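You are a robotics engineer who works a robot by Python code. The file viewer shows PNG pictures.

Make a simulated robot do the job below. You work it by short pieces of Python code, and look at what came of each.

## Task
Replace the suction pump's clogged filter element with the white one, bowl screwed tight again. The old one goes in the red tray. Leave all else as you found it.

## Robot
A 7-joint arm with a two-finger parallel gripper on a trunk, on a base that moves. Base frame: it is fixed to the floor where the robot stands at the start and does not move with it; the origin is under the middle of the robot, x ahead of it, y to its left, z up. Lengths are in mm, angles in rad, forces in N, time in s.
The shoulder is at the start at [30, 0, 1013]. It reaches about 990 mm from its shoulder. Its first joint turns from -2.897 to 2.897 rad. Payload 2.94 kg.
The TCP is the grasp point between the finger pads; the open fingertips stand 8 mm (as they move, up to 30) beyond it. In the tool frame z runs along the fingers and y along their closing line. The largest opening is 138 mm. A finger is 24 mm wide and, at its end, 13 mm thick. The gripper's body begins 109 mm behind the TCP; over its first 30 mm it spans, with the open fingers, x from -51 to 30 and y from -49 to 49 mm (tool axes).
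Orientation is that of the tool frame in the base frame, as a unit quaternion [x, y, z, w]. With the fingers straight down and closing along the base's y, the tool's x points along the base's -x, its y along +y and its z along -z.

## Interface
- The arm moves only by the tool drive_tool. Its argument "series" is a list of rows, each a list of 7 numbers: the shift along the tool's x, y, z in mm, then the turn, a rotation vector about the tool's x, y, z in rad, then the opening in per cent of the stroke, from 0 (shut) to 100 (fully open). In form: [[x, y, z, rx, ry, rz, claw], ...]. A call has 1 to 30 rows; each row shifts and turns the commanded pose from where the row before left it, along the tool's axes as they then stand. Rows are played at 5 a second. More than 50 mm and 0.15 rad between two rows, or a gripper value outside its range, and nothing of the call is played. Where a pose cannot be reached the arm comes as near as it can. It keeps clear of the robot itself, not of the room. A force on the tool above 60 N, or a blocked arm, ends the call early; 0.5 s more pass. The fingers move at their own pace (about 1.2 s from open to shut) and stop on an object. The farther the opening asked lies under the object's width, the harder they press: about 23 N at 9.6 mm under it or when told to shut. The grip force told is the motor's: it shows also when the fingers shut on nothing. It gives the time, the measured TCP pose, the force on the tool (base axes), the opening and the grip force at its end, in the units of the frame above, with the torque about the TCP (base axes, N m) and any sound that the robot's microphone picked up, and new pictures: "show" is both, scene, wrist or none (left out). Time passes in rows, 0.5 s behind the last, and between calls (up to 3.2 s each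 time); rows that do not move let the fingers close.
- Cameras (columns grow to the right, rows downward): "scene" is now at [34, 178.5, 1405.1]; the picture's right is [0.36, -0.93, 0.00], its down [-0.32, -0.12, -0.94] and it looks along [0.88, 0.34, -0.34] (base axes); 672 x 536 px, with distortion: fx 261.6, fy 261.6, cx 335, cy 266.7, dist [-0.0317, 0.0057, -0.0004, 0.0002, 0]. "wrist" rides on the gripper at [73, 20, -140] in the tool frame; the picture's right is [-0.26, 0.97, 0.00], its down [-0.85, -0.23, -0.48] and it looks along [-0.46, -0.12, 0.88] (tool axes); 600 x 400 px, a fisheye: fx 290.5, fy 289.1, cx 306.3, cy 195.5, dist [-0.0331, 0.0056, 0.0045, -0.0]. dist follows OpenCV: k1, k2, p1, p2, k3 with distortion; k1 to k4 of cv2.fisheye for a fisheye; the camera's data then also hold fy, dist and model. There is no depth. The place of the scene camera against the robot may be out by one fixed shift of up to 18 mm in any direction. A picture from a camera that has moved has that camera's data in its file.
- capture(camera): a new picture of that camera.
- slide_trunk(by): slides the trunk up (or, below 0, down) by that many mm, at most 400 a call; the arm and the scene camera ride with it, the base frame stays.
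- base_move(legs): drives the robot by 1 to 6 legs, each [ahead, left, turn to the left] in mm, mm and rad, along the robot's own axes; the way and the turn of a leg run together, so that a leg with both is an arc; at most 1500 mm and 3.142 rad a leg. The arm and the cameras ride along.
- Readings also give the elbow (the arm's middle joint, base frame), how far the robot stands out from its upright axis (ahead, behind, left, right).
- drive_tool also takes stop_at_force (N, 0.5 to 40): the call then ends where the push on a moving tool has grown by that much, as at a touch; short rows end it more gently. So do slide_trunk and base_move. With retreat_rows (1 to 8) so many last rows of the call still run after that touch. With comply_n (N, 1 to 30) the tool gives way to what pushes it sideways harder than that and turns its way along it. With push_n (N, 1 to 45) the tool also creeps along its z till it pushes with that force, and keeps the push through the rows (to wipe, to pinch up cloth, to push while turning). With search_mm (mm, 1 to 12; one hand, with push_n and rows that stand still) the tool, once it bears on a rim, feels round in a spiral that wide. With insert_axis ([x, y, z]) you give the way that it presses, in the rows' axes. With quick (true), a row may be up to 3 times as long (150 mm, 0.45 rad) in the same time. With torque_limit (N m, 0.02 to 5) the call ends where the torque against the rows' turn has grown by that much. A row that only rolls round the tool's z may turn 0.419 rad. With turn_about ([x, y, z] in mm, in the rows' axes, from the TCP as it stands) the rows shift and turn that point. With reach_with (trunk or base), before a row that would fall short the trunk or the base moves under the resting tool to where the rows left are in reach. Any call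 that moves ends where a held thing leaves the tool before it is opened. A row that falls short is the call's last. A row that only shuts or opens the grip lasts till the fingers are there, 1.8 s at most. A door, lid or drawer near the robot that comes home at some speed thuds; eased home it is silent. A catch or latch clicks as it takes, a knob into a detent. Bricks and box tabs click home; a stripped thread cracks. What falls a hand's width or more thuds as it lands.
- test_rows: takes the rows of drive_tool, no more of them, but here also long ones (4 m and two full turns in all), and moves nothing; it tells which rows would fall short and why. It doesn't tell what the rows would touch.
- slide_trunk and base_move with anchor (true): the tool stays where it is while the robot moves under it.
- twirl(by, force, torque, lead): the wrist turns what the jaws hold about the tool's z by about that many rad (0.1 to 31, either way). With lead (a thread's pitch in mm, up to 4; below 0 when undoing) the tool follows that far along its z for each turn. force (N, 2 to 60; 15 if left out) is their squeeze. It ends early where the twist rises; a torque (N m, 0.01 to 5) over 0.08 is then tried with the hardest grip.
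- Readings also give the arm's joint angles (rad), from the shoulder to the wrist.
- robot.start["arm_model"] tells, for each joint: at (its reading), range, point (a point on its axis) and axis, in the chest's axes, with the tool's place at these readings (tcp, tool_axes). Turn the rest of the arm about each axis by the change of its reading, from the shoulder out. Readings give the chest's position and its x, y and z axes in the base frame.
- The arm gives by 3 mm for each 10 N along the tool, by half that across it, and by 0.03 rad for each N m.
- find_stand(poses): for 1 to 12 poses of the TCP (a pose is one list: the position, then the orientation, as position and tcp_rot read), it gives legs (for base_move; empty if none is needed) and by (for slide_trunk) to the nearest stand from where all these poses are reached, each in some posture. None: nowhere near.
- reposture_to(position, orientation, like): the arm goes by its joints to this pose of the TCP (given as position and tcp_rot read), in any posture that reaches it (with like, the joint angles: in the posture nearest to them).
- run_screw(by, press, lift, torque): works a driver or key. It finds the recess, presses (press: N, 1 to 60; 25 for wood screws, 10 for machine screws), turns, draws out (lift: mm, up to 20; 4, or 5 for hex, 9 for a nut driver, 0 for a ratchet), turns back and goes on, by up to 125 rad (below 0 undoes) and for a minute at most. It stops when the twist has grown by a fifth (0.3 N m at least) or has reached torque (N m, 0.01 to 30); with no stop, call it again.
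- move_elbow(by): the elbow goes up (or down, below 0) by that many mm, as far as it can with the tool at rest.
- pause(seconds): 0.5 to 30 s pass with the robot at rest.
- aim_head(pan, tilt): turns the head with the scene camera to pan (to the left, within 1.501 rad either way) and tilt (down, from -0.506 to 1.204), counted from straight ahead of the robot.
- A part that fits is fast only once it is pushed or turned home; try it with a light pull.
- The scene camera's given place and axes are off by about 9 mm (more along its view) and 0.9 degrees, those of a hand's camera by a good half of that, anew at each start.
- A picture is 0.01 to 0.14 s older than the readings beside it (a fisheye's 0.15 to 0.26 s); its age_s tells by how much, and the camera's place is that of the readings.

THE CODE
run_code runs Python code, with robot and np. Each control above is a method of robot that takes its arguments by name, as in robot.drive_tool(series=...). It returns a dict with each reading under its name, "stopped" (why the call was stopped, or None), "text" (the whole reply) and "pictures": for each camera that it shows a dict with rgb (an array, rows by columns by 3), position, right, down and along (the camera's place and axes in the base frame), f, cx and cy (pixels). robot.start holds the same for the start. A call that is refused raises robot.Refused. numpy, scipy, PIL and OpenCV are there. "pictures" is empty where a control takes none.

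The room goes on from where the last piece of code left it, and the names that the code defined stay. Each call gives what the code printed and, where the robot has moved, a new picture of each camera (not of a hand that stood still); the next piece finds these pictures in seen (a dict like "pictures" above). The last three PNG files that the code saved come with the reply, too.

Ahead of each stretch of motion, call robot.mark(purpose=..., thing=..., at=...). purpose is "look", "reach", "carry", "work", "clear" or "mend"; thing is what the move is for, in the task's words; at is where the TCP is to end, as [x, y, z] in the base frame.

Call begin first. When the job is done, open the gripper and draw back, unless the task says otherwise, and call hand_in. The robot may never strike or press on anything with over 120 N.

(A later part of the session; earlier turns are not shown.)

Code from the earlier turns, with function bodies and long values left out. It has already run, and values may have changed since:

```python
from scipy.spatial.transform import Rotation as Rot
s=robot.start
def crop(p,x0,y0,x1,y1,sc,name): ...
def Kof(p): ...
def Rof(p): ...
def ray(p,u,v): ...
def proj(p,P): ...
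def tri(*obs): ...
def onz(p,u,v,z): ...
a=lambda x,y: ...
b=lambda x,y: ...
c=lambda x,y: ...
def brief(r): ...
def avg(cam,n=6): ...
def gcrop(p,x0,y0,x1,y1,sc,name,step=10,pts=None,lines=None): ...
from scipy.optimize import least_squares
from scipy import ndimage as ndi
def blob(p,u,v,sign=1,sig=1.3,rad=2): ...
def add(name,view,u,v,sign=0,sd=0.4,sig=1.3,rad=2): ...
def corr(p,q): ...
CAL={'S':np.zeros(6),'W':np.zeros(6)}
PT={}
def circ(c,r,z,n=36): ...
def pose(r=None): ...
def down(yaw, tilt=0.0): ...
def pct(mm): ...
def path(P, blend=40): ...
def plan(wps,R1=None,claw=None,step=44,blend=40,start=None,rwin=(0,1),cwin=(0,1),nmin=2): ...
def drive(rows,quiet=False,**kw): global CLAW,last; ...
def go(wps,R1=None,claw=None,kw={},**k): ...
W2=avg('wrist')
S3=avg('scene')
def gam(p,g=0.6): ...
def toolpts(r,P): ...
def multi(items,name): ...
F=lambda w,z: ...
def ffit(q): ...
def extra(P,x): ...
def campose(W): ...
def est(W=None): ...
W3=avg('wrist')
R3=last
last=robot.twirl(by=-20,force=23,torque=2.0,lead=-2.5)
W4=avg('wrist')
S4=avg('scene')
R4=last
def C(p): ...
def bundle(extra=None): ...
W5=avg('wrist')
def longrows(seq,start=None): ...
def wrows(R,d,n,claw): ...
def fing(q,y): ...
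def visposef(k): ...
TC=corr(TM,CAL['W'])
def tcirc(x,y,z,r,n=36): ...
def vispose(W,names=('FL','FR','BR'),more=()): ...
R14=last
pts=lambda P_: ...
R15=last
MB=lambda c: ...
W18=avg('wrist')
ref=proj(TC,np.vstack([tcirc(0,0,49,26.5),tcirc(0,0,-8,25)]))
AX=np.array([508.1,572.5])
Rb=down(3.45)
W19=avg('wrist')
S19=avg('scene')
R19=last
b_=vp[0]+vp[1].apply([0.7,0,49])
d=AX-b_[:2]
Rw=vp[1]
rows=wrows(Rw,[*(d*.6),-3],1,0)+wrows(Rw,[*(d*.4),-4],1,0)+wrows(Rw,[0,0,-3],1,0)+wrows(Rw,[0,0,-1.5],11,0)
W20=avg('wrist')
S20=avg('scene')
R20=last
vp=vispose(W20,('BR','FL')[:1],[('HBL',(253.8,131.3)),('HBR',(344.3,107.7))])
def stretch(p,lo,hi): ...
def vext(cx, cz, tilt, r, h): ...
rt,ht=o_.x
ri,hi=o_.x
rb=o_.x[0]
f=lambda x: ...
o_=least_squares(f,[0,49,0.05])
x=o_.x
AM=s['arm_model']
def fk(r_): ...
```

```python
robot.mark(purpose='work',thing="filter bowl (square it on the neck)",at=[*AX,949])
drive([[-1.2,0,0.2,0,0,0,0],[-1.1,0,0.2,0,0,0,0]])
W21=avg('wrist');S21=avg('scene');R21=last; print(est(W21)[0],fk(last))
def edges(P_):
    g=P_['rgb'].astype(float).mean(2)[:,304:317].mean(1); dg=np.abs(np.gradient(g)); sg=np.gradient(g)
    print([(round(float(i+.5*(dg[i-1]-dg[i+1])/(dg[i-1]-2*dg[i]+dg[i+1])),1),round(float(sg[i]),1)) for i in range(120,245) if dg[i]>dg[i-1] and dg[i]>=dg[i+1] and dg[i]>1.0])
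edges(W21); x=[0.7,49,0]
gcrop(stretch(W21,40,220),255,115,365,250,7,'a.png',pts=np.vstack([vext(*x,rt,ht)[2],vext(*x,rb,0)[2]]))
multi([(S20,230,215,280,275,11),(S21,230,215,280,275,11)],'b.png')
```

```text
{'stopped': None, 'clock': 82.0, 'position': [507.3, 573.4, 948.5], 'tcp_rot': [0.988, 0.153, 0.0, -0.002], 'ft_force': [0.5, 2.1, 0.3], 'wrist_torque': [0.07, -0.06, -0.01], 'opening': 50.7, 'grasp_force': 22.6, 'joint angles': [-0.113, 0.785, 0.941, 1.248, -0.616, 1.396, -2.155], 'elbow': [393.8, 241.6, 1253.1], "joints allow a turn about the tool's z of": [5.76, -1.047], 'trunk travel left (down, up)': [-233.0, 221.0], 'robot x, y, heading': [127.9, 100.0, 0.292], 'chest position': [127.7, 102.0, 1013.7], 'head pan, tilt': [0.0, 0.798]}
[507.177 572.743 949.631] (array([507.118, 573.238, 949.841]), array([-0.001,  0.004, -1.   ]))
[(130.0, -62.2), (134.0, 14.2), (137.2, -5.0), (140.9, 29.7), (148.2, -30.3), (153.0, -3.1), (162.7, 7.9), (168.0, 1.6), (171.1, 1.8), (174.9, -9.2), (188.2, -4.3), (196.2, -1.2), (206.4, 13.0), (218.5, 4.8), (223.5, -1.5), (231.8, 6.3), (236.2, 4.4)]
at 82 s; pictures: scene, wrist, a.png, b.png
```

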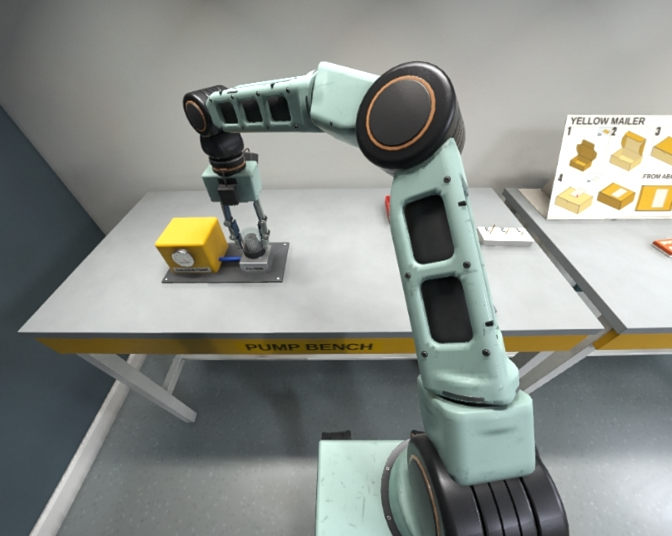

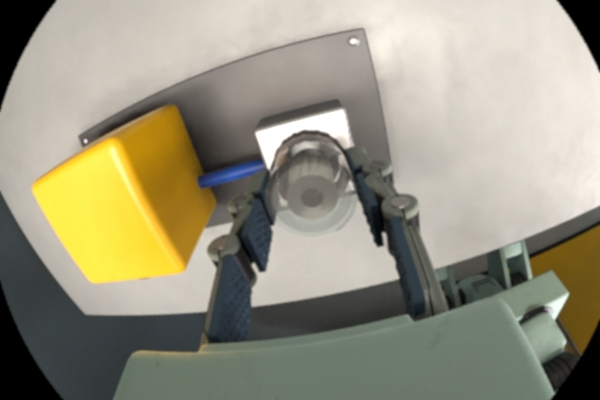

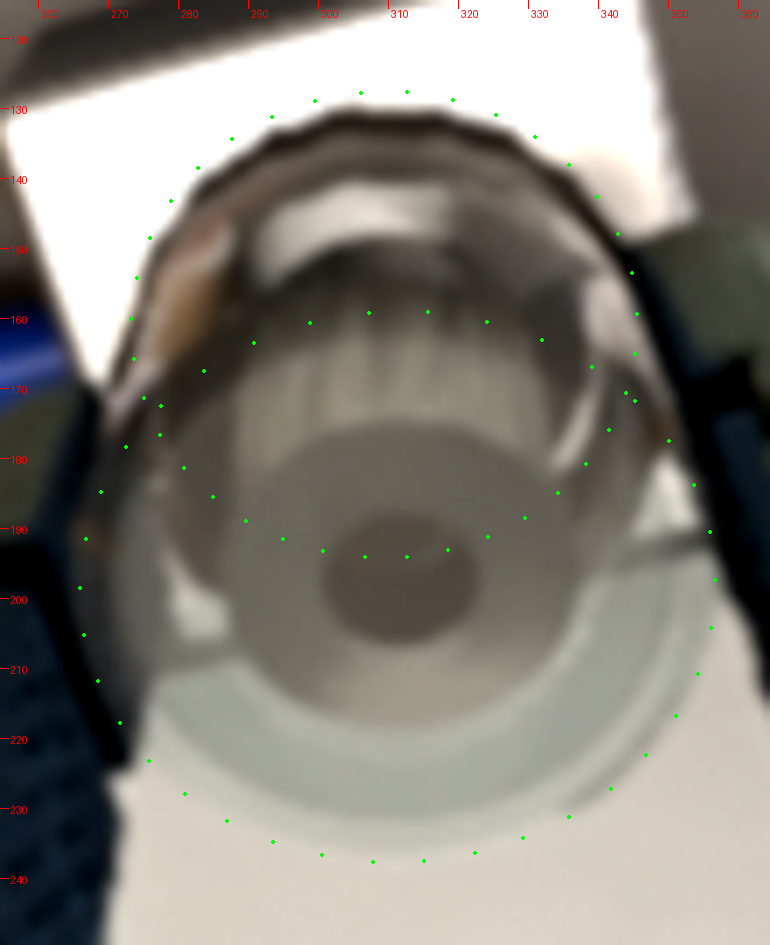

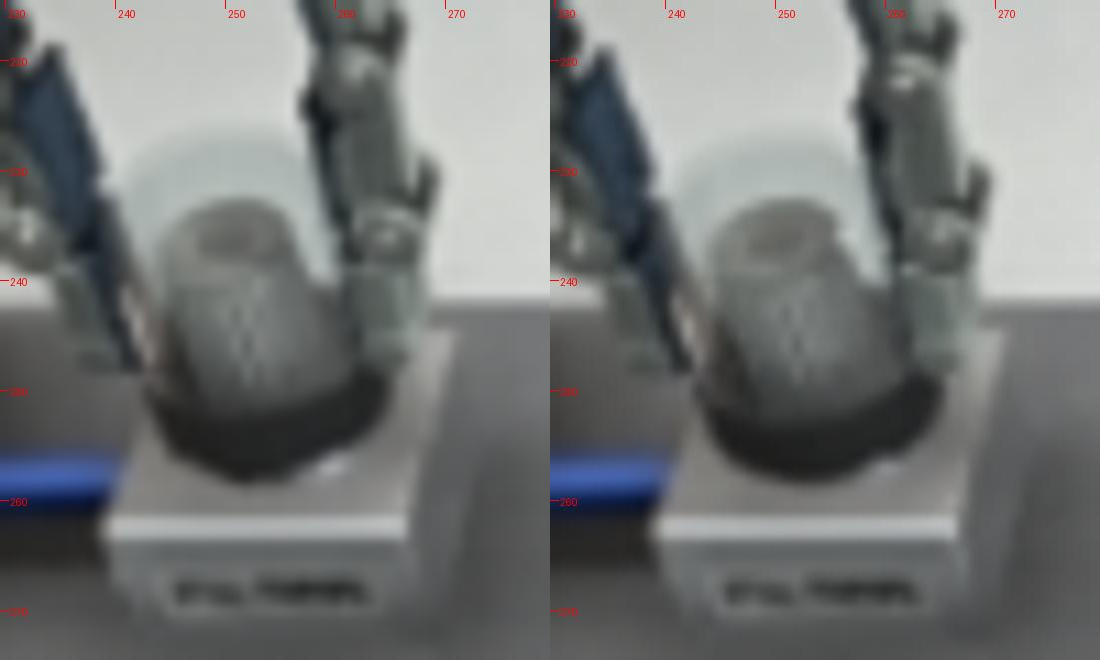

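```python
robot.mark(purpose='mend',thing="filter bowl (let it settle square on the neck)",at=[*AX,949])
drive([[0,0,0,0,0,0,pct(59)]])
W22=avg('wrist');S22=avg('scene');R22=last; print(est(W22)[0],fk(last))
edges(W22); x=[0,50,0]
gcrop(stretch(W22,40,220),255,115,365,250,7,'a.png',pts=np.vstack([vext(*x,rt,ht)[2],vext(*x,rb,0)[2]]))
multi([(S21,230,215,280,275,11),(S22,230,215,280,275,11)],'b.png')
```

```text
{'stopped': None, 'clock': 82.5, 'position': [507.7, 571.1, 949.8], 'tcp_rot': [0.988, 0.153, 0.0, -0.003], 'ft_force': [0.0, 0.4, -0.4], 'mean force': [0.08, 1.02, 0.42], 'wrist_torque': [0.0, 0.0, 0.02], 'opening': 58.9, 'grasp_force': 0.1, 'joint angles': [-0.11, 0.785, 0.942, 1.25, -0.616, 1.395, -2.155], 'elbow': [396.4, 238.0, 1252.4], "joints allow a turn about the tool's z of": [5.76, -1.047], 'trunk travel left (down, up)': [-233.0, 221.0], 'robot x, y, heading': [127.9, 99.9, 0.292], 'chest position': [127.8, 101.7, 1013.7], 'head pan, tilt': [0.0, 0.798]}
[507.733 571.799 949.655] (array([507.823, 572.026, 949.573]), array([-0.002,  0.004, -1.   ]))
[(129.0, -68.0), (134.6, 10.6), (141.0, 33.9), (147.5, -34.1), (160.4, 7.9), (168.8, 5.0), (173.9, -9.5), (187.5, -5.4), (195.4, -1.2), (206.1, 12.1), (218.1, 8.5), (229.8, -1.3), (233.5, 5.0), (238.9, 3.9)]
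at 83 s; pictures: scene, wrist, a.png, b.png
```

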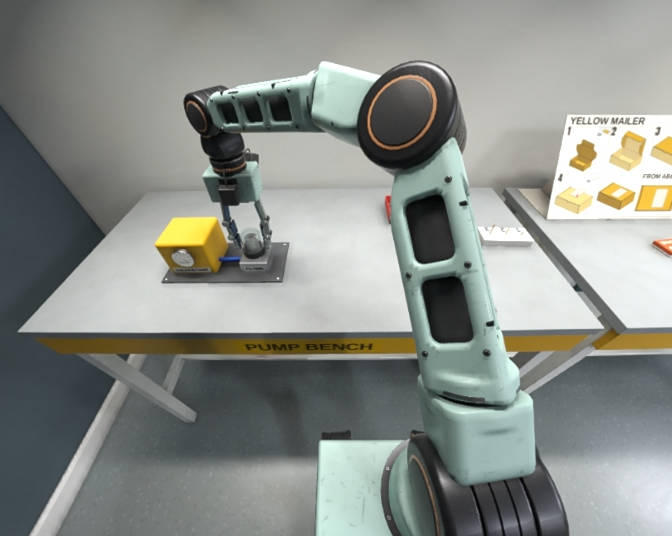

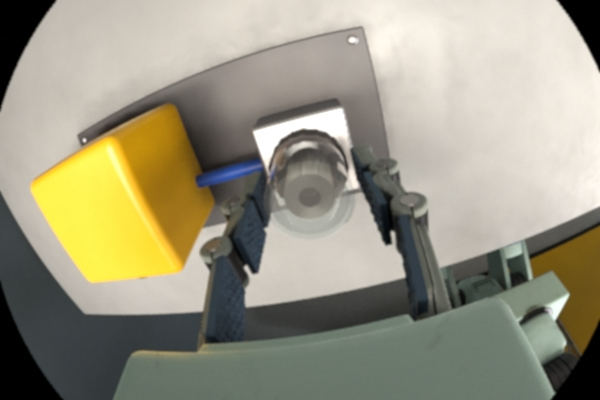

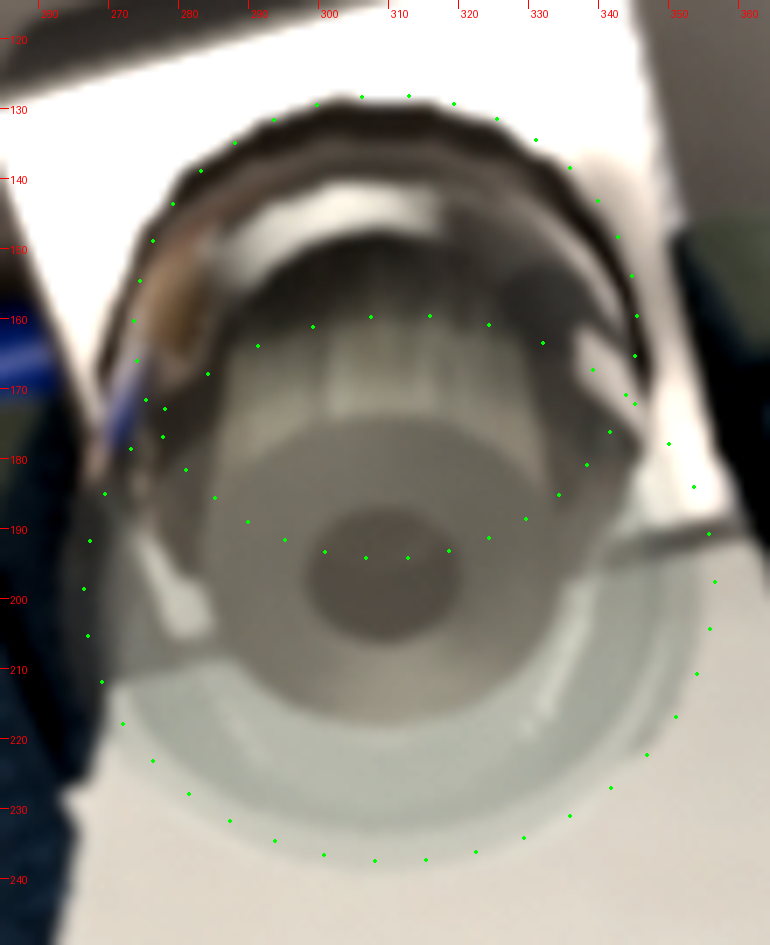

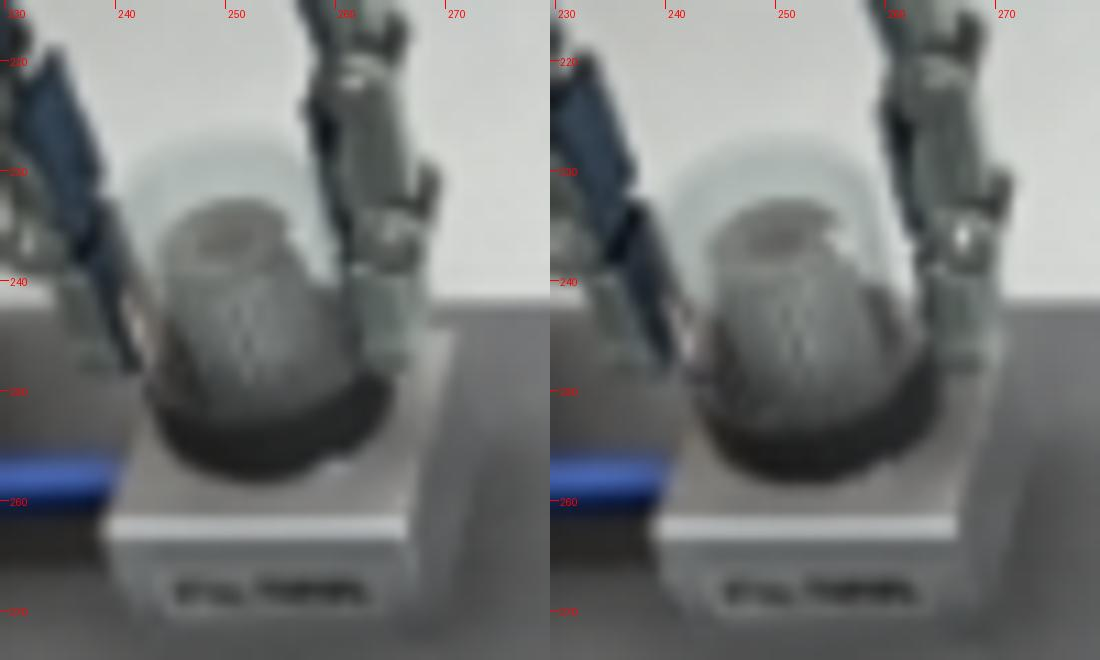

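```python
robot.mark(purpose='work',thing="filter bowl (screw on)",at=[*AX,943])
drive([[-0.3,-1.2,0,0,0,0,0],[0,0,0,0,0,0,0]])
print(fk(last))
def roll(total,claw,mx=0.415):
    n=int(np.ceil(abs(total)/mx))+1; w=np.ones(n); w[0]=w[-1]=.5; w=w/w.sum()*total
    return [[0,0,0,0,0,float(a_),claw] for a_ in w]
rows=roll(4.7,0); print(robot.test_rows(series=rows)['text'])
drive(rows,push_n=4,torque_limit=0.35); print(fk(last))
W23=avg('wrist');S23=avg('scene');R23=last; print(est(W23)[0])
edges(W23); x=[0,49,0]
gcrop(stretch(W23,40,220),255,115,365,250,7,'a.png',pts=np.vstack([vext(*x,rt,ht)[2],vext(*x,rb,0)[2]]))
multi([(S22,230,215,280,275,11),(S23,230,215,280,275,11)],'b.png')
```

```text
{'stopped': None, 'clock': 83.5, 'position': [505.9, 572.9, 949.3], 'tcp_rot': [0.988, 0.153, 0.0, -0.002], 'ft_force': [-0.4, 0.7, 0.7], 'wrist_torque': [0.0, -0.04, -0.01], 'opening': 50.1, 'grasp_force': 23.0, 'joint angles': [-0.115, 0.785, 0.941, 1.248, -0.618, 1.396, -2.154], 'elbow': [393.3, 242.1, 1251.0], "joints allow a turn about the tool's z of": [5.76, -1.047], 'trunk travel left (down, up)': [-233.0, 221.0], 'robot x, y, heading': [127.9, 99.9, 0.292], 'chest position': [127.8, 101.7, 1013.7], 'head pan, tilt': [0.0, 0.798]}
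(array([506.835, 573.462, 949.943]), array([ 0.001,  0.004, -1.   ]))
every row is in reach
{'stopped': None, 'clock': 86.8, 'position': [507.2, 572.3, 946.5], 'tcp_rot': [0.588, 0.809, 0.001, 0.001], 'ft_force': [2.2, -1.1, 3.2], 'wrist_torque': [-0.03, 0.03, 0.05], 'opening': 50.1, 'grasp_force': 22.0, 'joint angles': [-0.675, 0.618, -0.068, 1.246, 0.038, 1.279, 2.155], 'elbow': [292.7, 304.0, 1284.1], "joints allow a turn about the tool's z of": [1.047, -5.76], 'trunk travel left (down, up)': [-233.0, 221.0], 'robot x, y, heading': [127.9, 99.9, 0.292], 'chest position': [127.8, 101.4, 1013.8], 'head pan, tilt': [0.0, 0.798]}
(array([507.846, 573.035, 947.614]), array([ 0.002, -0.001, -1.   ]))
[507.425 572.222 946.721]
[(123.4, -6.4), (128.0, -57.1), (135.5, 10.7), (140.5, 18.0), (147.4, -13.4), (160.1, 4.2), (168.8, 4.9), (174.2, 17.2), (188.2, 14.1), (196.0, -24.3), (201.3, -2.3), (207.1, 17.7), (219.7, -5.2), (233.1, 5.6), (238.0, 5.4)]
at 87 s; pictures: scene, wrist, a.png, b.png
```

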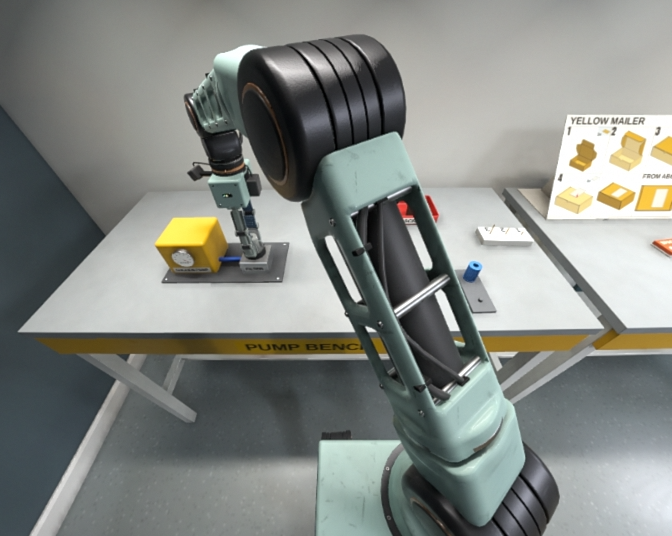

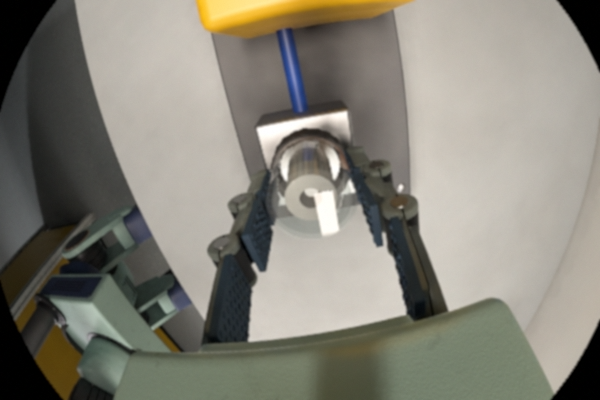

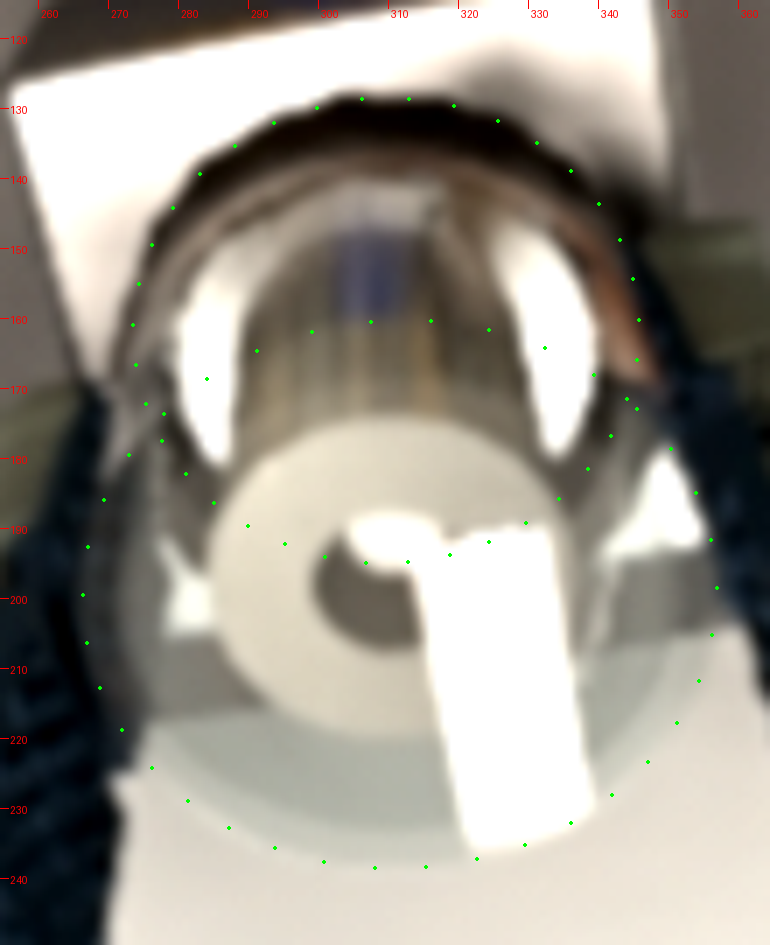

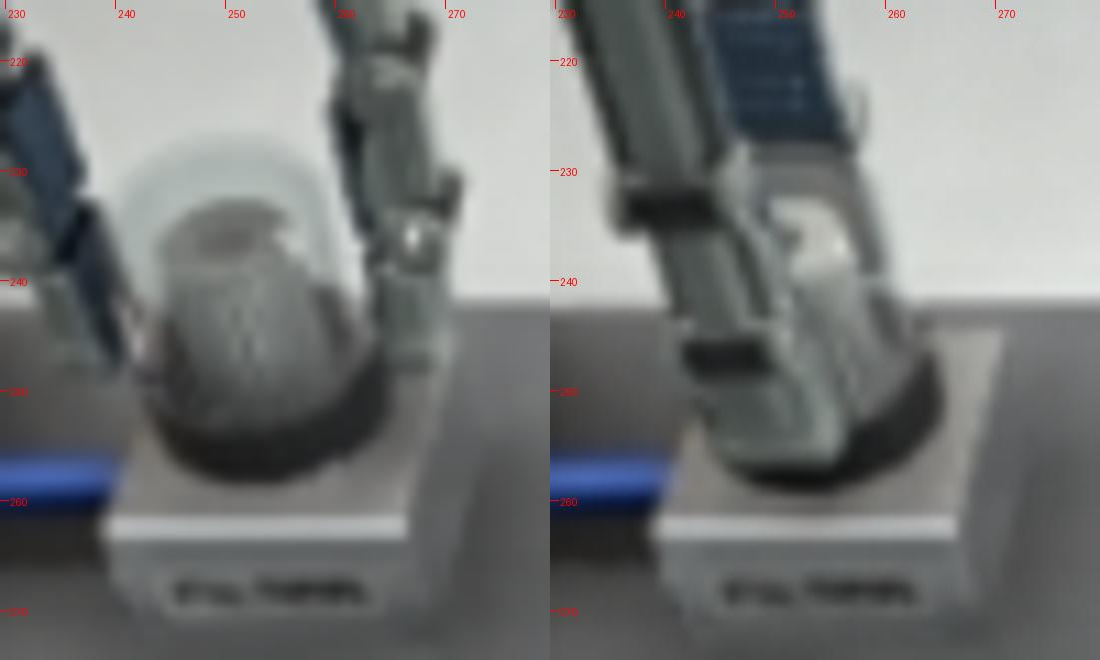

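```python
def back(a_):
    rows=[[0,0,0,0,0,0,pct(61)]]+roll(-a_,pct(61))+[[0,0,0,0,0,0,0]]
    drive(rows); print(fk(last))
robot.mark(purpose='work',thing="filter bowl (screw on)",at=[*AX,943])
back(4.7)
if not last['stopped']:
    drive(roll(4.7,0),push_n=4,torque_limit=0.3); print(fk(last))
W24=avg('wrist');S24=avg('scene');R24=last; print(est(W24)[0])
edges(W24)
gcrop(stretch(W24,40,220),255,115,365,250,7,'a.png',pts=np.vstack([vext(*x,rt,ht)[2],vext(*x,rb,0)[2]]))
multi([(S3,230,215,280,275,11),(S24,230,215,280,275,11)],'b.png')
```

```text
{'stopped': None, 'clock': 92.0, 'position': [507.8, 573.4, 944.6], 'tcp_rot': [0.988, 0.156, 0.001, -0.001], 'ft_force': [0.4, -0.1, 0.4], 'wrist_torque': [0.02, 0.0, -0.02], 'opening': 51.7, 'grasp_force': 23.0, 'joint angles': [-0.145, 0.764, 0.873, 1.255, -0.572, 1.372, -2.182], 'elbow': [385.3, 245.9, 1256.6], "joints allow a turn about the tool's z of": [5.76, -1.047], 'trunk travel left (down, up)': [-233.0, 221.0], 'robot x, y, heading': [127.9, 99.9, 0.292], 'chest position': [127.8, 101.7, 1013.4], 'head pan, tilt': [0.0, 0.798]}
(array([506.063, 573.179, 944.944]), array([ 0.   , -0.001, -1.   ]))
{'stopped': None, 'clock': 95.3, 'position': [507.8, 572.0, 941.3], 'tcp_rot': [0.585, 0.811, 0.0, 0.001], 'ft_force': [2.1, -0.2, 3.6], 'wrist_torque': [-0.09, 0.06, 0.02], 'opening': 51.7, 'grasp_force': 22.6, 'joint angles': [-0.709, 0.621, -0.124, 1.255, 0.073, 1.269, 2.126], 'elbow': [289.6, 307.3, 1285.4], "joints allow a turn about the tool's z of": [1.047, -5.585], 'trunk travel left (down, up)': [-233.0, 221.0], 'robot x, y, heading': [127.9, 99.9, 0.292], 'chest position': [127.8, 101.5, 1013.4], 'head pan, tilt': [0.0, 0.798]}
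(array([507.84 , 573.001, 943.484]), array([ 0.002, -0.   , -1.   ]))
[507.24  572.306 941.663]
[(128.3, -53.5), (135.7, 10.2), (141.1, 18.7), (148.7, -11.3), (151.7, -3.9), (160.9, 4.3), (169.5, 4.4), (177.1, 17.2), (181.4, -1.2), (187.0, -1.4), (191.0, 16.9), (198.9, -29.8), (204.0, -1.7), (210.4, 19.7), (223.0, -5.2), (234.4, 5.3), (239.6, 3.7)]
at 95 s; pictures: scene, wrist, a.png, b.png
```

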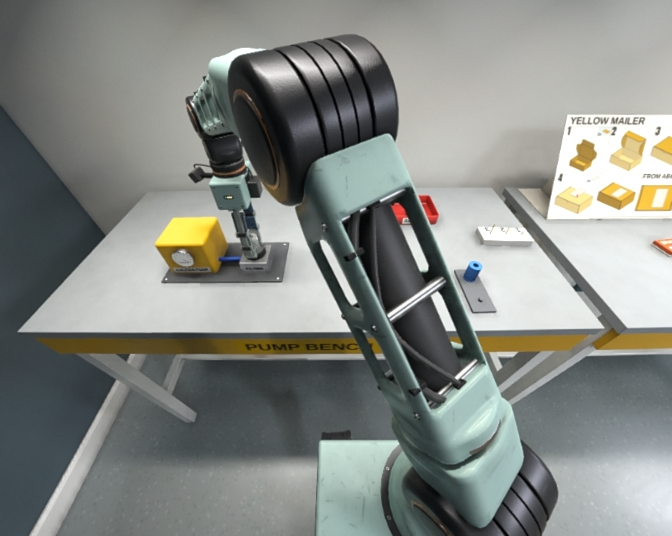

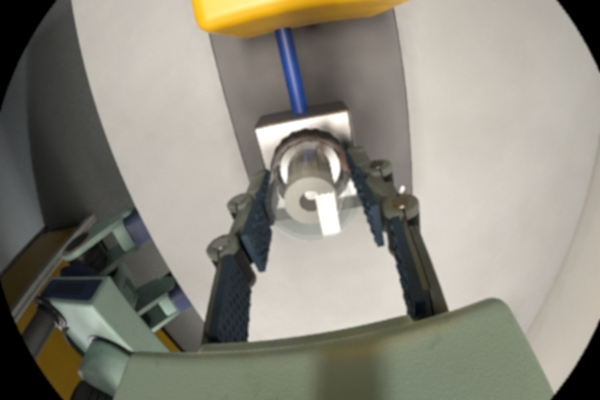

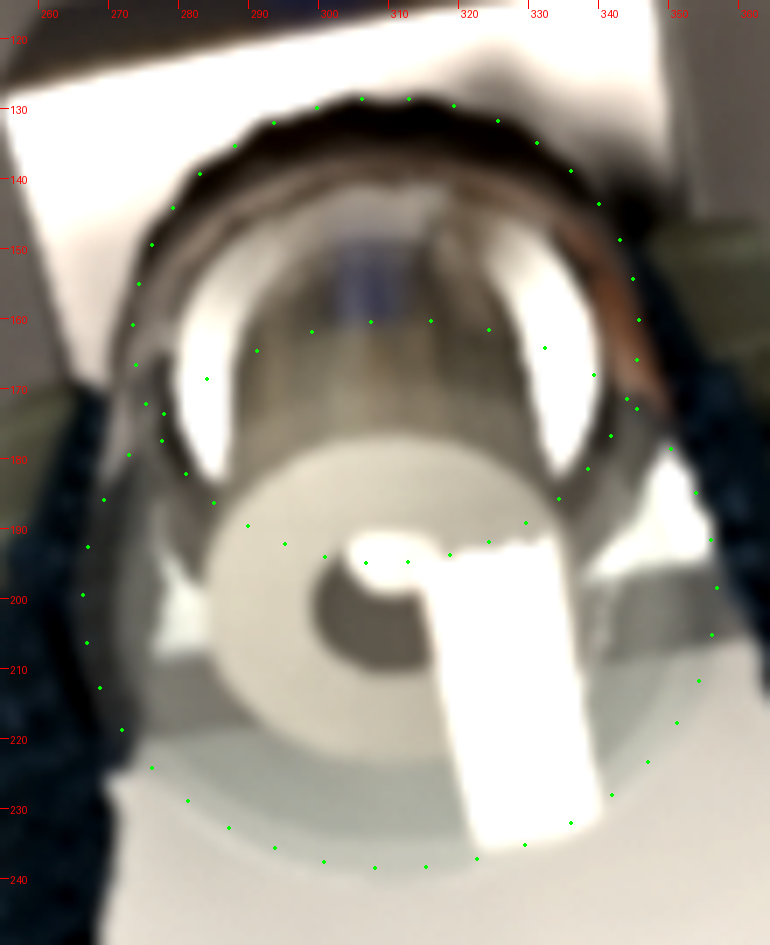

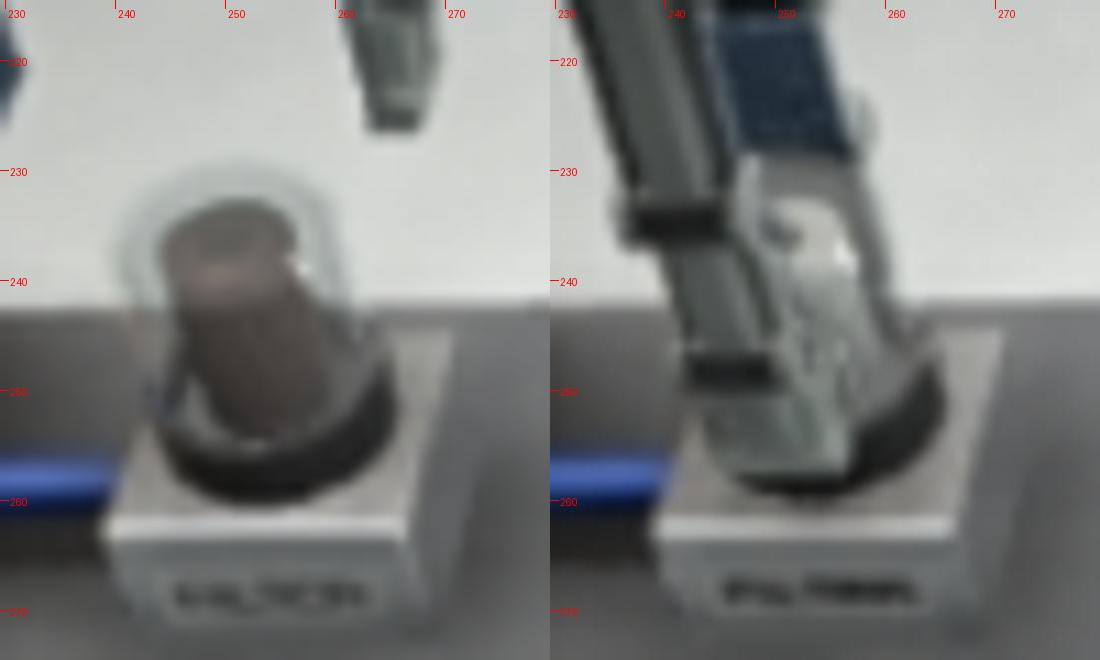

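```python
robot.mark(purpose='work',thing="filter bowl (screw tight)",at=[*AX,942])
rb_=roll(-4.7,pct(61))
for r_ in rb_: r_[2]=-3.0/len(rb_)
drive([[0,0,0,0,0,0,pct(61)]]+rb_+[[0,0,0,0,0,0,0]]); print(fk(last))
def yaw_of(r_):
    x_=pose(r_)[1].apply([-1,0,0]); return np.arctan2(x_[1],x_[0])
y0=yaw_of(last)
if not last['stopped']:
    rows=[[0,0,0,0,0,a_,0] for a_ in [.2,.4,.35,.25]+[.125]*26]
    drive(rows,push_n=3,torque_limit=0.5); print(fk(last))
print('turned',(y0-yaw_of(last))%(2*np.pi))
W25=avg('wrist');S25=avg('scene');R25=last; print(est(W25)[0])
edges(W25)
multi([(stretch(W3,40,220),255,115,365,250,5.5),(stretch(W25,40,220),255,115,365,250,5.5)],'a.png')
multi([(S3,230,215,280,275,11),(S25,230,215,280,275,11)],'b.png')
```

```text
{'stopped': None, 'clock': 99.8, 'position': [506.1, 572.6, 943.1], 'tcp_rot': [0.988, 0.153, 0.0, 0.0], 'ft_force': [-0.2, 0.1, 0.2], 'wrist_torque': [0.0, 0.02, -0.01], 'opening': 50.8, 'grasp_force': 22.8, 'joint angles': [-0.162, 0.747, 0.831, 1.264, -0.543, 1.353, -2.192], 'elbow': [378.9, 250.1, 1259.2], "joints allow a turn about the tool's z of": [5.76, -1.047], 'trunk travel left (down, up)': [-233.0, 221.0], 'robot x, y, heading': [127.9, 99.9, 0.292], 'chest position': [127.8, 101.8, 1013.7], 'head pan, tilt': [0.0, 0.798]}
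(array([505.92 , 572.847, 943.561]), array([ 0.003,  0.   , -1.   ]))
{'stopped': 'stopped in row 21: the torque grew by the amount asked; the commanded pose is now the measured one', 'clock': 104.7, 'position': [507.4, 574.6, 939.1], 'tcp_rot': [-0.122, 0.992, 0.0, 0.004], 'ft_force': [-1.6, -0.3, -0.3], 'wrist_torque': [0.02, 0.02, -0.25], 'opening': 51.1, 'grasp_force': 23.3, 'joint angles': [-0.543, 0.621, 0.152, 1.264, -0.098, 1.26, 0.738], 'elbow': [311.5, 286.3, 1287.0], "joints allow a turn about the tool's z of": [2.618, -4.189], 'trunk travel left (down, up)': [-233.0, 221.0], 'robot x, y, heading': [127.8, 99.9, 0.292], 'chest position': [127.6, 101.7, 1013.7], 'head pan, tilt': [0.0, 0.798], 'stopped in row 21': 'the torque grew by the amount asked; the commanded pose is now the measured one'}
(array([506.309, 573.875, 941.373]), array([ 0.006, -0.   , -1.   ]))
turned 3.2041258294826633
[507.684 573.408 939.475]
[(129.0, -70.9), (136.5, 15.3), (142.1, 26.8), (149.5, -35.0), (157.7, 4.4), (171.5, 4.0), (178.4, 9.3), (186.7, -2.7), (192.7, -11.2), (202.7, -1.3), (212.0, 4.7), (224.3, 5.7), (235.3, 15.9), (241.9, 5.4)]
at 105 s; pictures: scene, wrist, a.png, b.png
```

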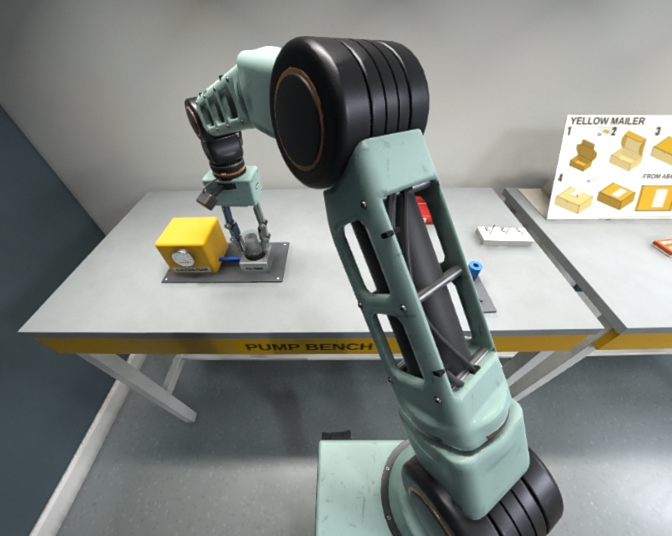

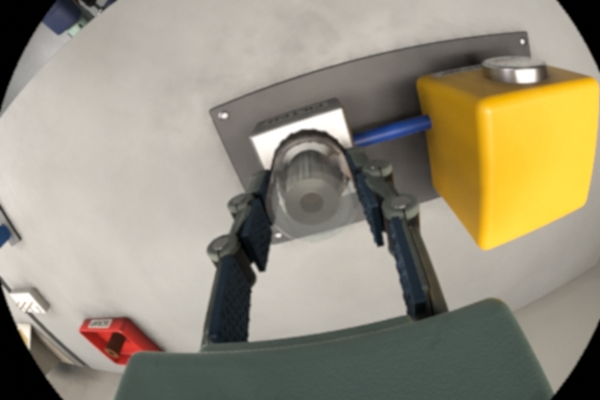

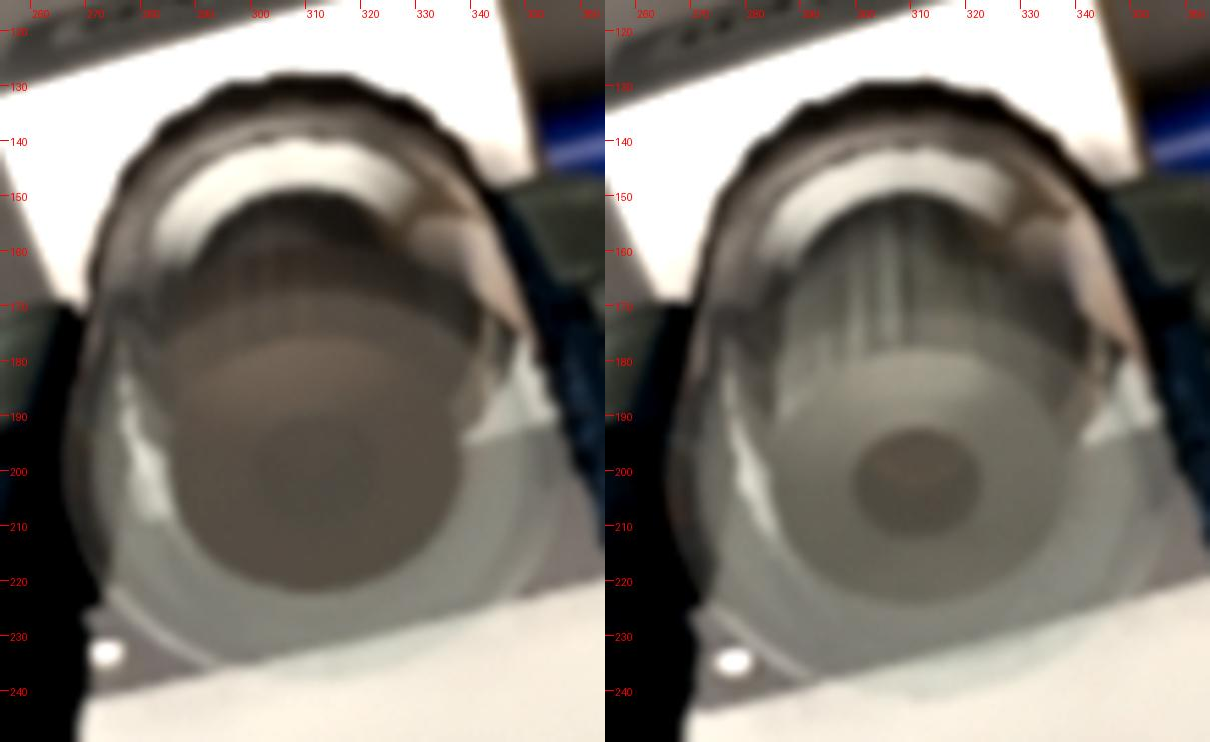

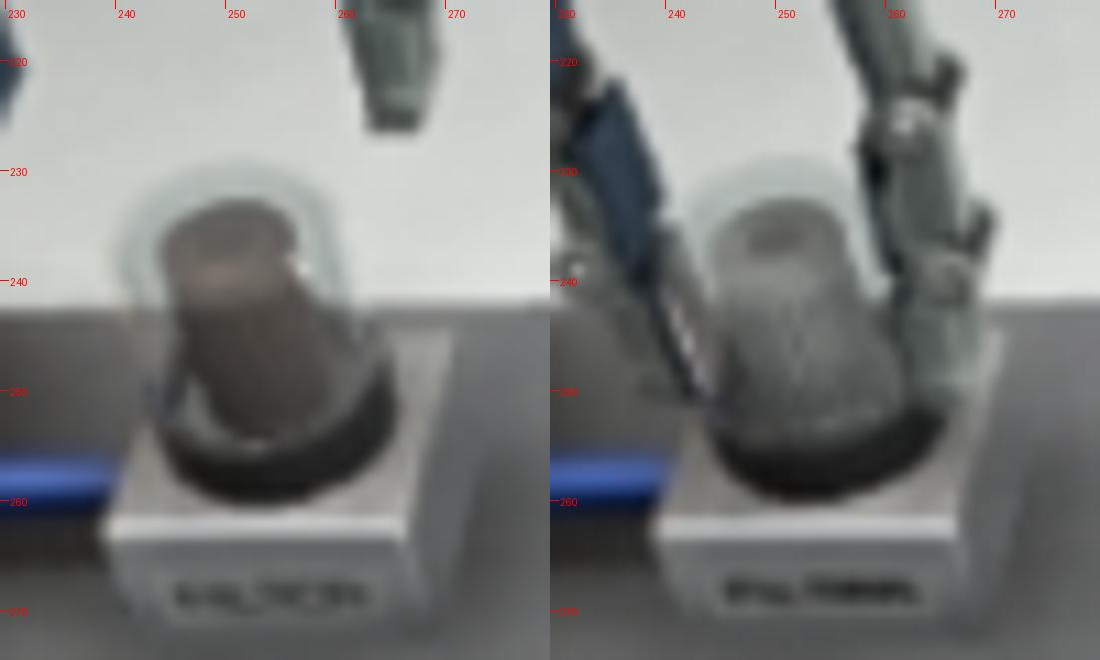

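```python
robot.mark(purpose='work',thing="filter bowl (screw tight)",at=[*AX,940])
y1=yaw_of(last)
drive([[0,0,0,0,0,0.025,0]]*10,torque_limit=1.0); print(fk(last))
print('turned',y1-yaw_of(last))
W26=avg('wrist');S26=avg('scene');R26=last
edges(W26)
multi([(W25,260,115,360,185,6),(W26,260,115,360,185,6)],'a.png')
def ribs(P_,cz=47,cx=0):
    t=np.radians(np.arange(-35,65,1.)); g=P_['rgb'].astype(float).mean(2); out=[]
    rr=np.arange(23,30,0.1)
    for a_ in t:
        uv=proj(TC,np.c_[cx+rr*np.cos(a_),rr*np.sin(a_),np.full(len(rr),cz)]); v=ndi.map_coordinates(g,[uv[:,1],uv[:,0]],order=3); k=np.where(v<150)[0]
        k=k.max() if len(k) else 0; k=min(k,len(rr)-2); out.append(rr[k]+0.1*(150-v[k])/(v[k+1]-v[k]))
    out=np.array(out); return np.degrees(t),out-np.polyval(np.polyfit(t,out,3),t)
for nm,P_ in(('W3',W3),('W25',W25),('W26',W26)):
    t,e=ribs(P_); best=max(range(12,50),key=lambda n:abs((e*np.exp(1j*n*np.radians(t))).sum())); z=(e*np.exp(1j*best*np.radians(t))).mean(); print(nm,best,abs(z),np.angle(z)/best)
```

```text
{'stopped': None, 'clock': 107.7, 'position': [508.5, 573.3, 941.3], 'tcp_rot': [-0.009, 1.0, 0.0, 0.003], 'ft_force': [0.5, 0.4, 0.6], 'wrist_torque': [0.02, 0.01, 0.28], 'opening': 51.1, 'grasp_force': 22.1, 'joint angles': [-0.571, 0.62, 0.105, 1.262, -0.068, 1.26, 0.946], 'elbow': [311.2, 291.4, 1284.8], "joints allow a turn about the tool's z of": [2.269, -4.363], 'trunk travel left (down, up)': [-233.0, 221.0], 'robot x, y, heading': [127.9, 99.9, 0.292], 'chest position': [127.8, 101.7, 1013.7], 'head pan, tilt': [0.0, 0.798]}
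(array([506.833, 573.877, 941.332]), array([ 0.005,  0.   , -1.   ]))
turned 0.22674299056650046
[(128.3, -63.6), (134.5, 10.5), (141.0, 30.1), (148.7, -27.5), (151.6, -8.5), (160.8, 4.3), (170.0, 5.4), (177.6, 7.0), (192.0, -12.4), (201.2, -1.8), (211.1, 12.4), (223.9, -3.0), (234.3, -1.1), (239.6, 12.5), (242.3, 10.9)]
W3 20 0.12956967830606497 -0.12665861694081057
W25 20 0.1353795504958989 0.0529204710382164
W26 20 0.1265798361750623 -0.1318569351973385
at 108 s; pictures: scene, wrist, a.png
```

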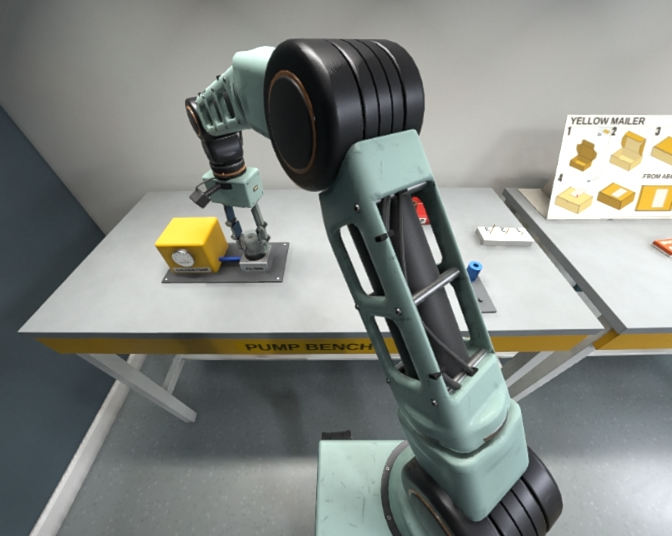

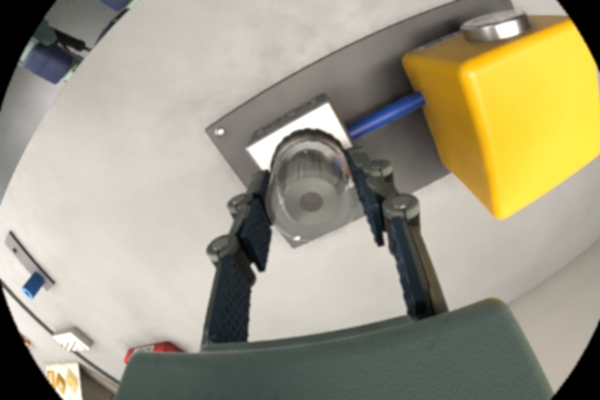

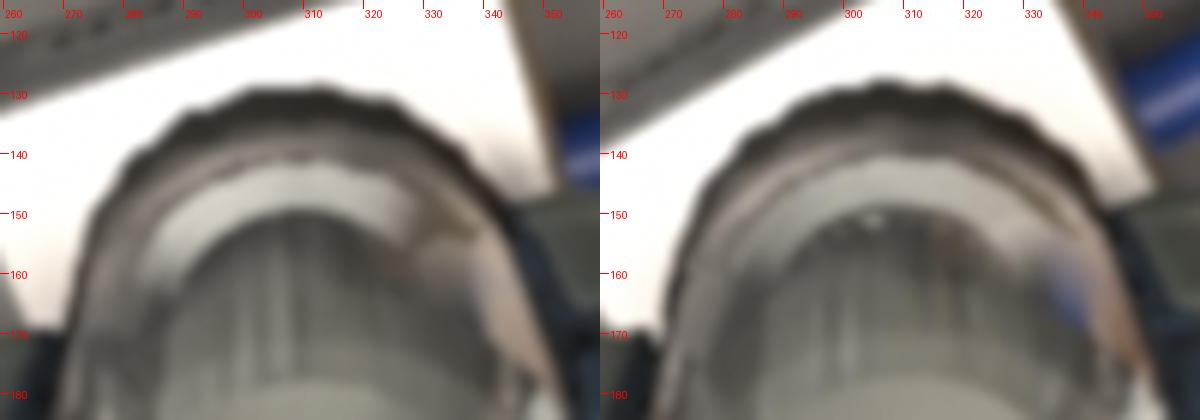

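```python
def camfit(W,guess):
    P_=[];U=[]
    for n,u in guess: P_.append(PT[n]);U.append(blob(W,*u,1,2.0,3))
    f=lambda d:np.r_[((proj(corr(W,CAL['W']+d),P_)-U)/0.15).ravel(),d/[1,1,1,.004,.004,.004]]
    o_=least_squares(f,np.zeros(6),x_scale='jac'); print(np.array(U).ravel(),o_.fun.round(1)); return corr(W,CAL['W']+o_.x)
c2=camfit(W2,[('FL',(487,42.5)),('FR',(240,93)),('BR',(277,196))])
c3=camfit(W3,[('FL',(522,51)),('FR',(225,111)),('BR',(273.5,233))])
c25=camfit(W25,[('FL',(522,42)),('FR',(223.5,115.5)),('BR',(278,235))])
c26=camfit(W26,[('FR',(219.5,131.5)),('BR',(297.5,238))])
def ribw(P_,c,yaw,z=895):
    t=np.radians(np.arange(-60,35,1.))+yaw+np.pi; g=P_['rgb'].astype(float).mean(2); out=[]; rr=np.arange(23,29,0.1)
    for a_ in t:
        uv=proj(c,np.c_[AX[0]+rr*np.cos(a_),AX[1]+rr*np.sin(a_),np.full(len(rr),z)]); v=ndi.map_coordinates(g,[uv[:,1],uv[:,0]],order=3); k=np.where(v<160)[0]
        k=k.max() if len(k) else 0; k=min(k,len(rr)-2); out.append(rr[k]+0.1*(160-v[k])/(v[k+1]-v[k]))
    out=np.array(out); A=np.c_[np.ones(len(t)),np.cos(t),np.sin(t),np.cos(2*t),np.sin(2*t),np.cos(20*t),np.sin(20*t)]; k=np.linalg.lstsq(A,out,rcond=None)[0]
    return out.mean(),np.hypot(*k[-2:]),np.arctan2(k[-1],k[-2])/20
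for nm,P_,c_,y_ in(('W2',W2,c2,.29),('W3',W3,c3,.29),('W25',W25,c25,.245),('W26',W26,c26,.02)): print(nm,ribw(P_,c_,y_))
for nm,c_,v in(('W3',c3,238.2),('W25',c25,241.9),('W26',c26,239.6)):
    o_=least_squares(lambda z:proj(c_,circ(AX,rt,z[0],360))[:,1].max()-v,[950]); print(nm,'top z',o_.x)
for nm,c_,v in(('W3',c3,167.6),('W25',c25,171.5),('W26',c26,170.0)):
    o_=least_squares(lambda z:proj(c_,circ(AX,22,z[0],360))[:,1].min()-v,[950]); print(nm,'top inner z',o_.x)
multi([(stretch(W25,40,220),255,115,365,255,5.5),(stretch(W26,40,220),255,115,365,255,5.5)],'a.png')
```

```text
[486.55  42.6  240.    92.86 277.06 196.17] [ 0.3 -0.  -0.4  0.5  0.  -0.5 -1.   0.4 -0.4  0.7 -0.2 -0.5]
[522.11  50.87 225.38 111.16 273.62 233.36] [-0.   0.2 -0.4  0.   0.5 -0.2  0.3  0.1  0.5  0.4  0.3  0. ]
[521.87  41.18 224.12 115.29 277.83 234.98] [-0.   0.9 -1.8 -0.4  1.9 -0.3  0.1  0.9 -0.8  0.6 -0.3  0.1]
[220.39 131.42 296.9  237.84] [-1.4  1.   1.5 -1.  -0.4  1.4 -0.2  0.6  1.3 -6. ]
W2 (np.float64(26.455582229984042), np.float64(0.2371522028720659), np.float64(0.10659607678778948))
W3 (np.float64(26.779973056243815), np.float64(0.2681577012411484), np.float64(0.11046882898854052))
W25 (np.float64(26.786248180621122), np.float64(0.28156026737899076), np.float64(-0.10873126123161633))
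W26 (np.float64(26.68896335557044), np.float64(0.2581644260359544), np.float64(-0.15131113438407784))
W3 top z [951.231]
W25 top z [951.966]
W26 top z [950.974]
W3 top inner z [955.247]
W25 top inner z [955.715]
W26 top inner z [955.73]
at 108 s; pictures: a.png
```

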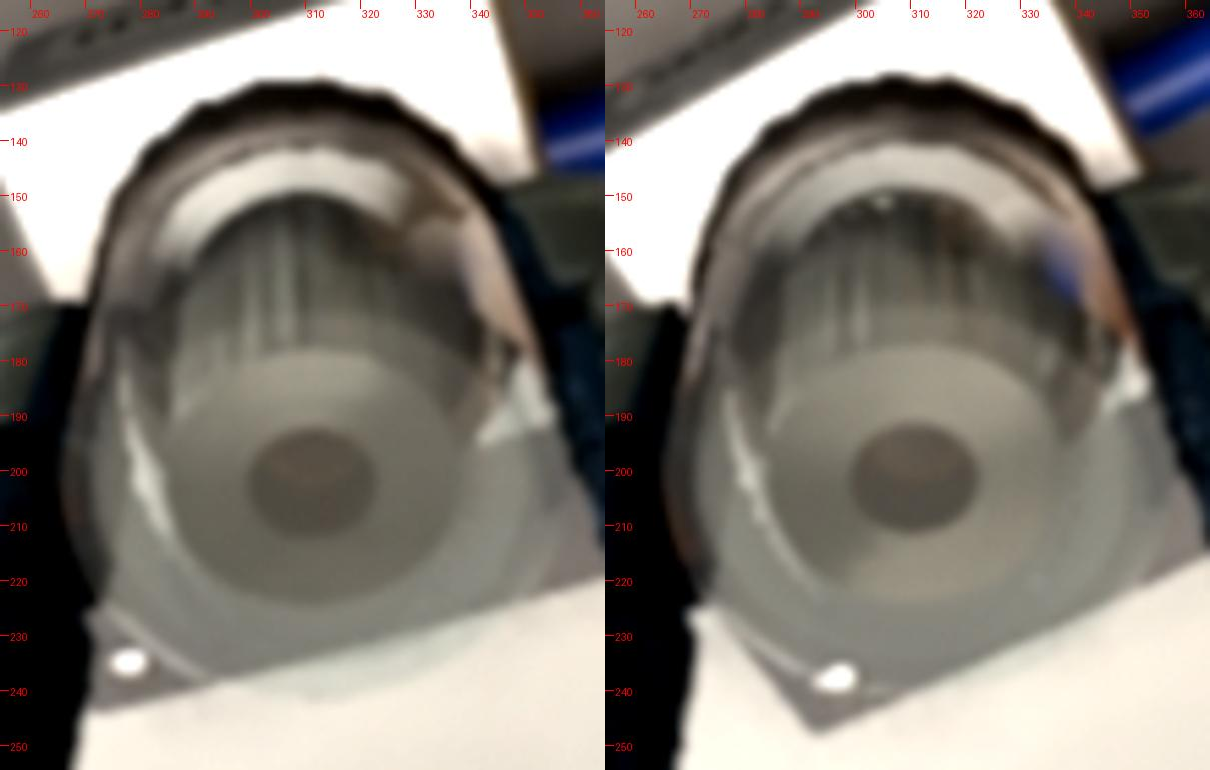

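```python
robot.mark(purpose='work',thing="filter bowl (screw tight)",at=[*AX,941])
y1=yaw_of(last)
drive([[0,0,0,0,0,0.07,0]]*6,torque_limit=0.7); print(last['text'])
print('turned',y1-yaw_of(last))
W27=avg('wrist');S27=avg('scene');R27=last
def camfit2(W,names):
    c=corr(W,CAL['W']); g_=[]
    for n in names:
        u=proj(c,PT[n])[0]; g_.append((n,blob(W,*u,1,2.2,6)))
    P_=[PT[n] for n,_ in g_];U=[u for _,u in g_]
    f=lambda d:np.r_[((proj(corr(W,CAL['W']+d),P_)-U)/0.15).ravel(),d/[1,1,1,.004,.01,.02]]
    o_=least_squares(f,np.zeros(6),x_scale='jac'); print(np.array(U).ravel(),o_.x); return corr(W,CAL['W']+o_.x)
c26=camfit2(W26,['FR','BR']);c27=camfit2(W27,['FR','BR'])
for nm,P_,c_,y_ in(('W26',W26,c26,.02),('W27',W27,c27,yaw_of(last))): print(nm,ribw(P_,c_,y_))
multi([(W26,260,115,360,185,6),(W27,260,115,360,185,6)],'a.png')
```

```text
{'stopped': None, 'clock': 109.7, 'position': [508.2, 573.1, 941.3], 'tcp_rot': [0.2, 0.98, 0.0, 0.004], 'ft_force': [0.5, 1.2, 1.0], 'wrist_torque': [0.03, 0.0, 0.38], 'opening': 51.1, 'grasp_force': 23.2, 'joint angles': [-0.627, 0.618, 0.016, 1.262, -0.017, 1.26, 1.337], 'elbow': [300.7, 297.5, 1287.2], "joints allow a turn about the tool's z of": [1.92, -4.887], 'trunk travel left (down, up)': [-233.0, 221.0], 'robot x, y, heading': [127.9, 99.9, 0.292], 'chest position': [127.8, 101.7, 1013.7], 'head pan, tilt': [0.0, 0.798]}
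clock: 109.7
position: [508.2, 573.1, 941.3]
tcp_rot: [0.2, 0.98, 0.0, 0.004]
ft_force: [0.5, 1.2, 1.0]
wrist_torque: [0.03, 0.0, 0.38]
opening: 51.1
grasp_force: 23.2
joint angles: [-0.627, 0.618, 0.016, 1.262, -0.017, 1.26, 1.337]
elbow: [300.7, 297.5, 1287.2]
joints allow a turn about the tool's z of: [1.92, -4.887]
trunk travel left (down, up): [-233.0, 221.0]
robot x, y, heading: [127.9, 99.9, 0.292]
stands out: [551.0, 283.0, 429.0, 283.0]
chest position: [127.8, 101.7, 1013.7]
chest axes: [[0.9583, 0.2856, 0.0], [-0.2856, 0.9583, 0.0], [0.0, 0.0, 1.0]]
head pan, tilt: [0.0, 0.798]
turned 0.42064015982574293
[220.24 131.42 296.85 237.85] [ 0.068  0.32   0.123 -0.001  0.004 -0.029]
[224.93 166.23 338.48 234.05] [ 0.127  0.651  0.409 -0.002  0.003 -0.019]
W26 (np.float64(27.018460234514833), np.float64(0.2646416354374662), np.float64(-0.14912041739808443))
W27 (np.float64(27.059082961104625), np.float64(0.22213069967818896), np.float64(0.15468433449994132))
at 110 s; pictures: scene, wrist, a.png
```

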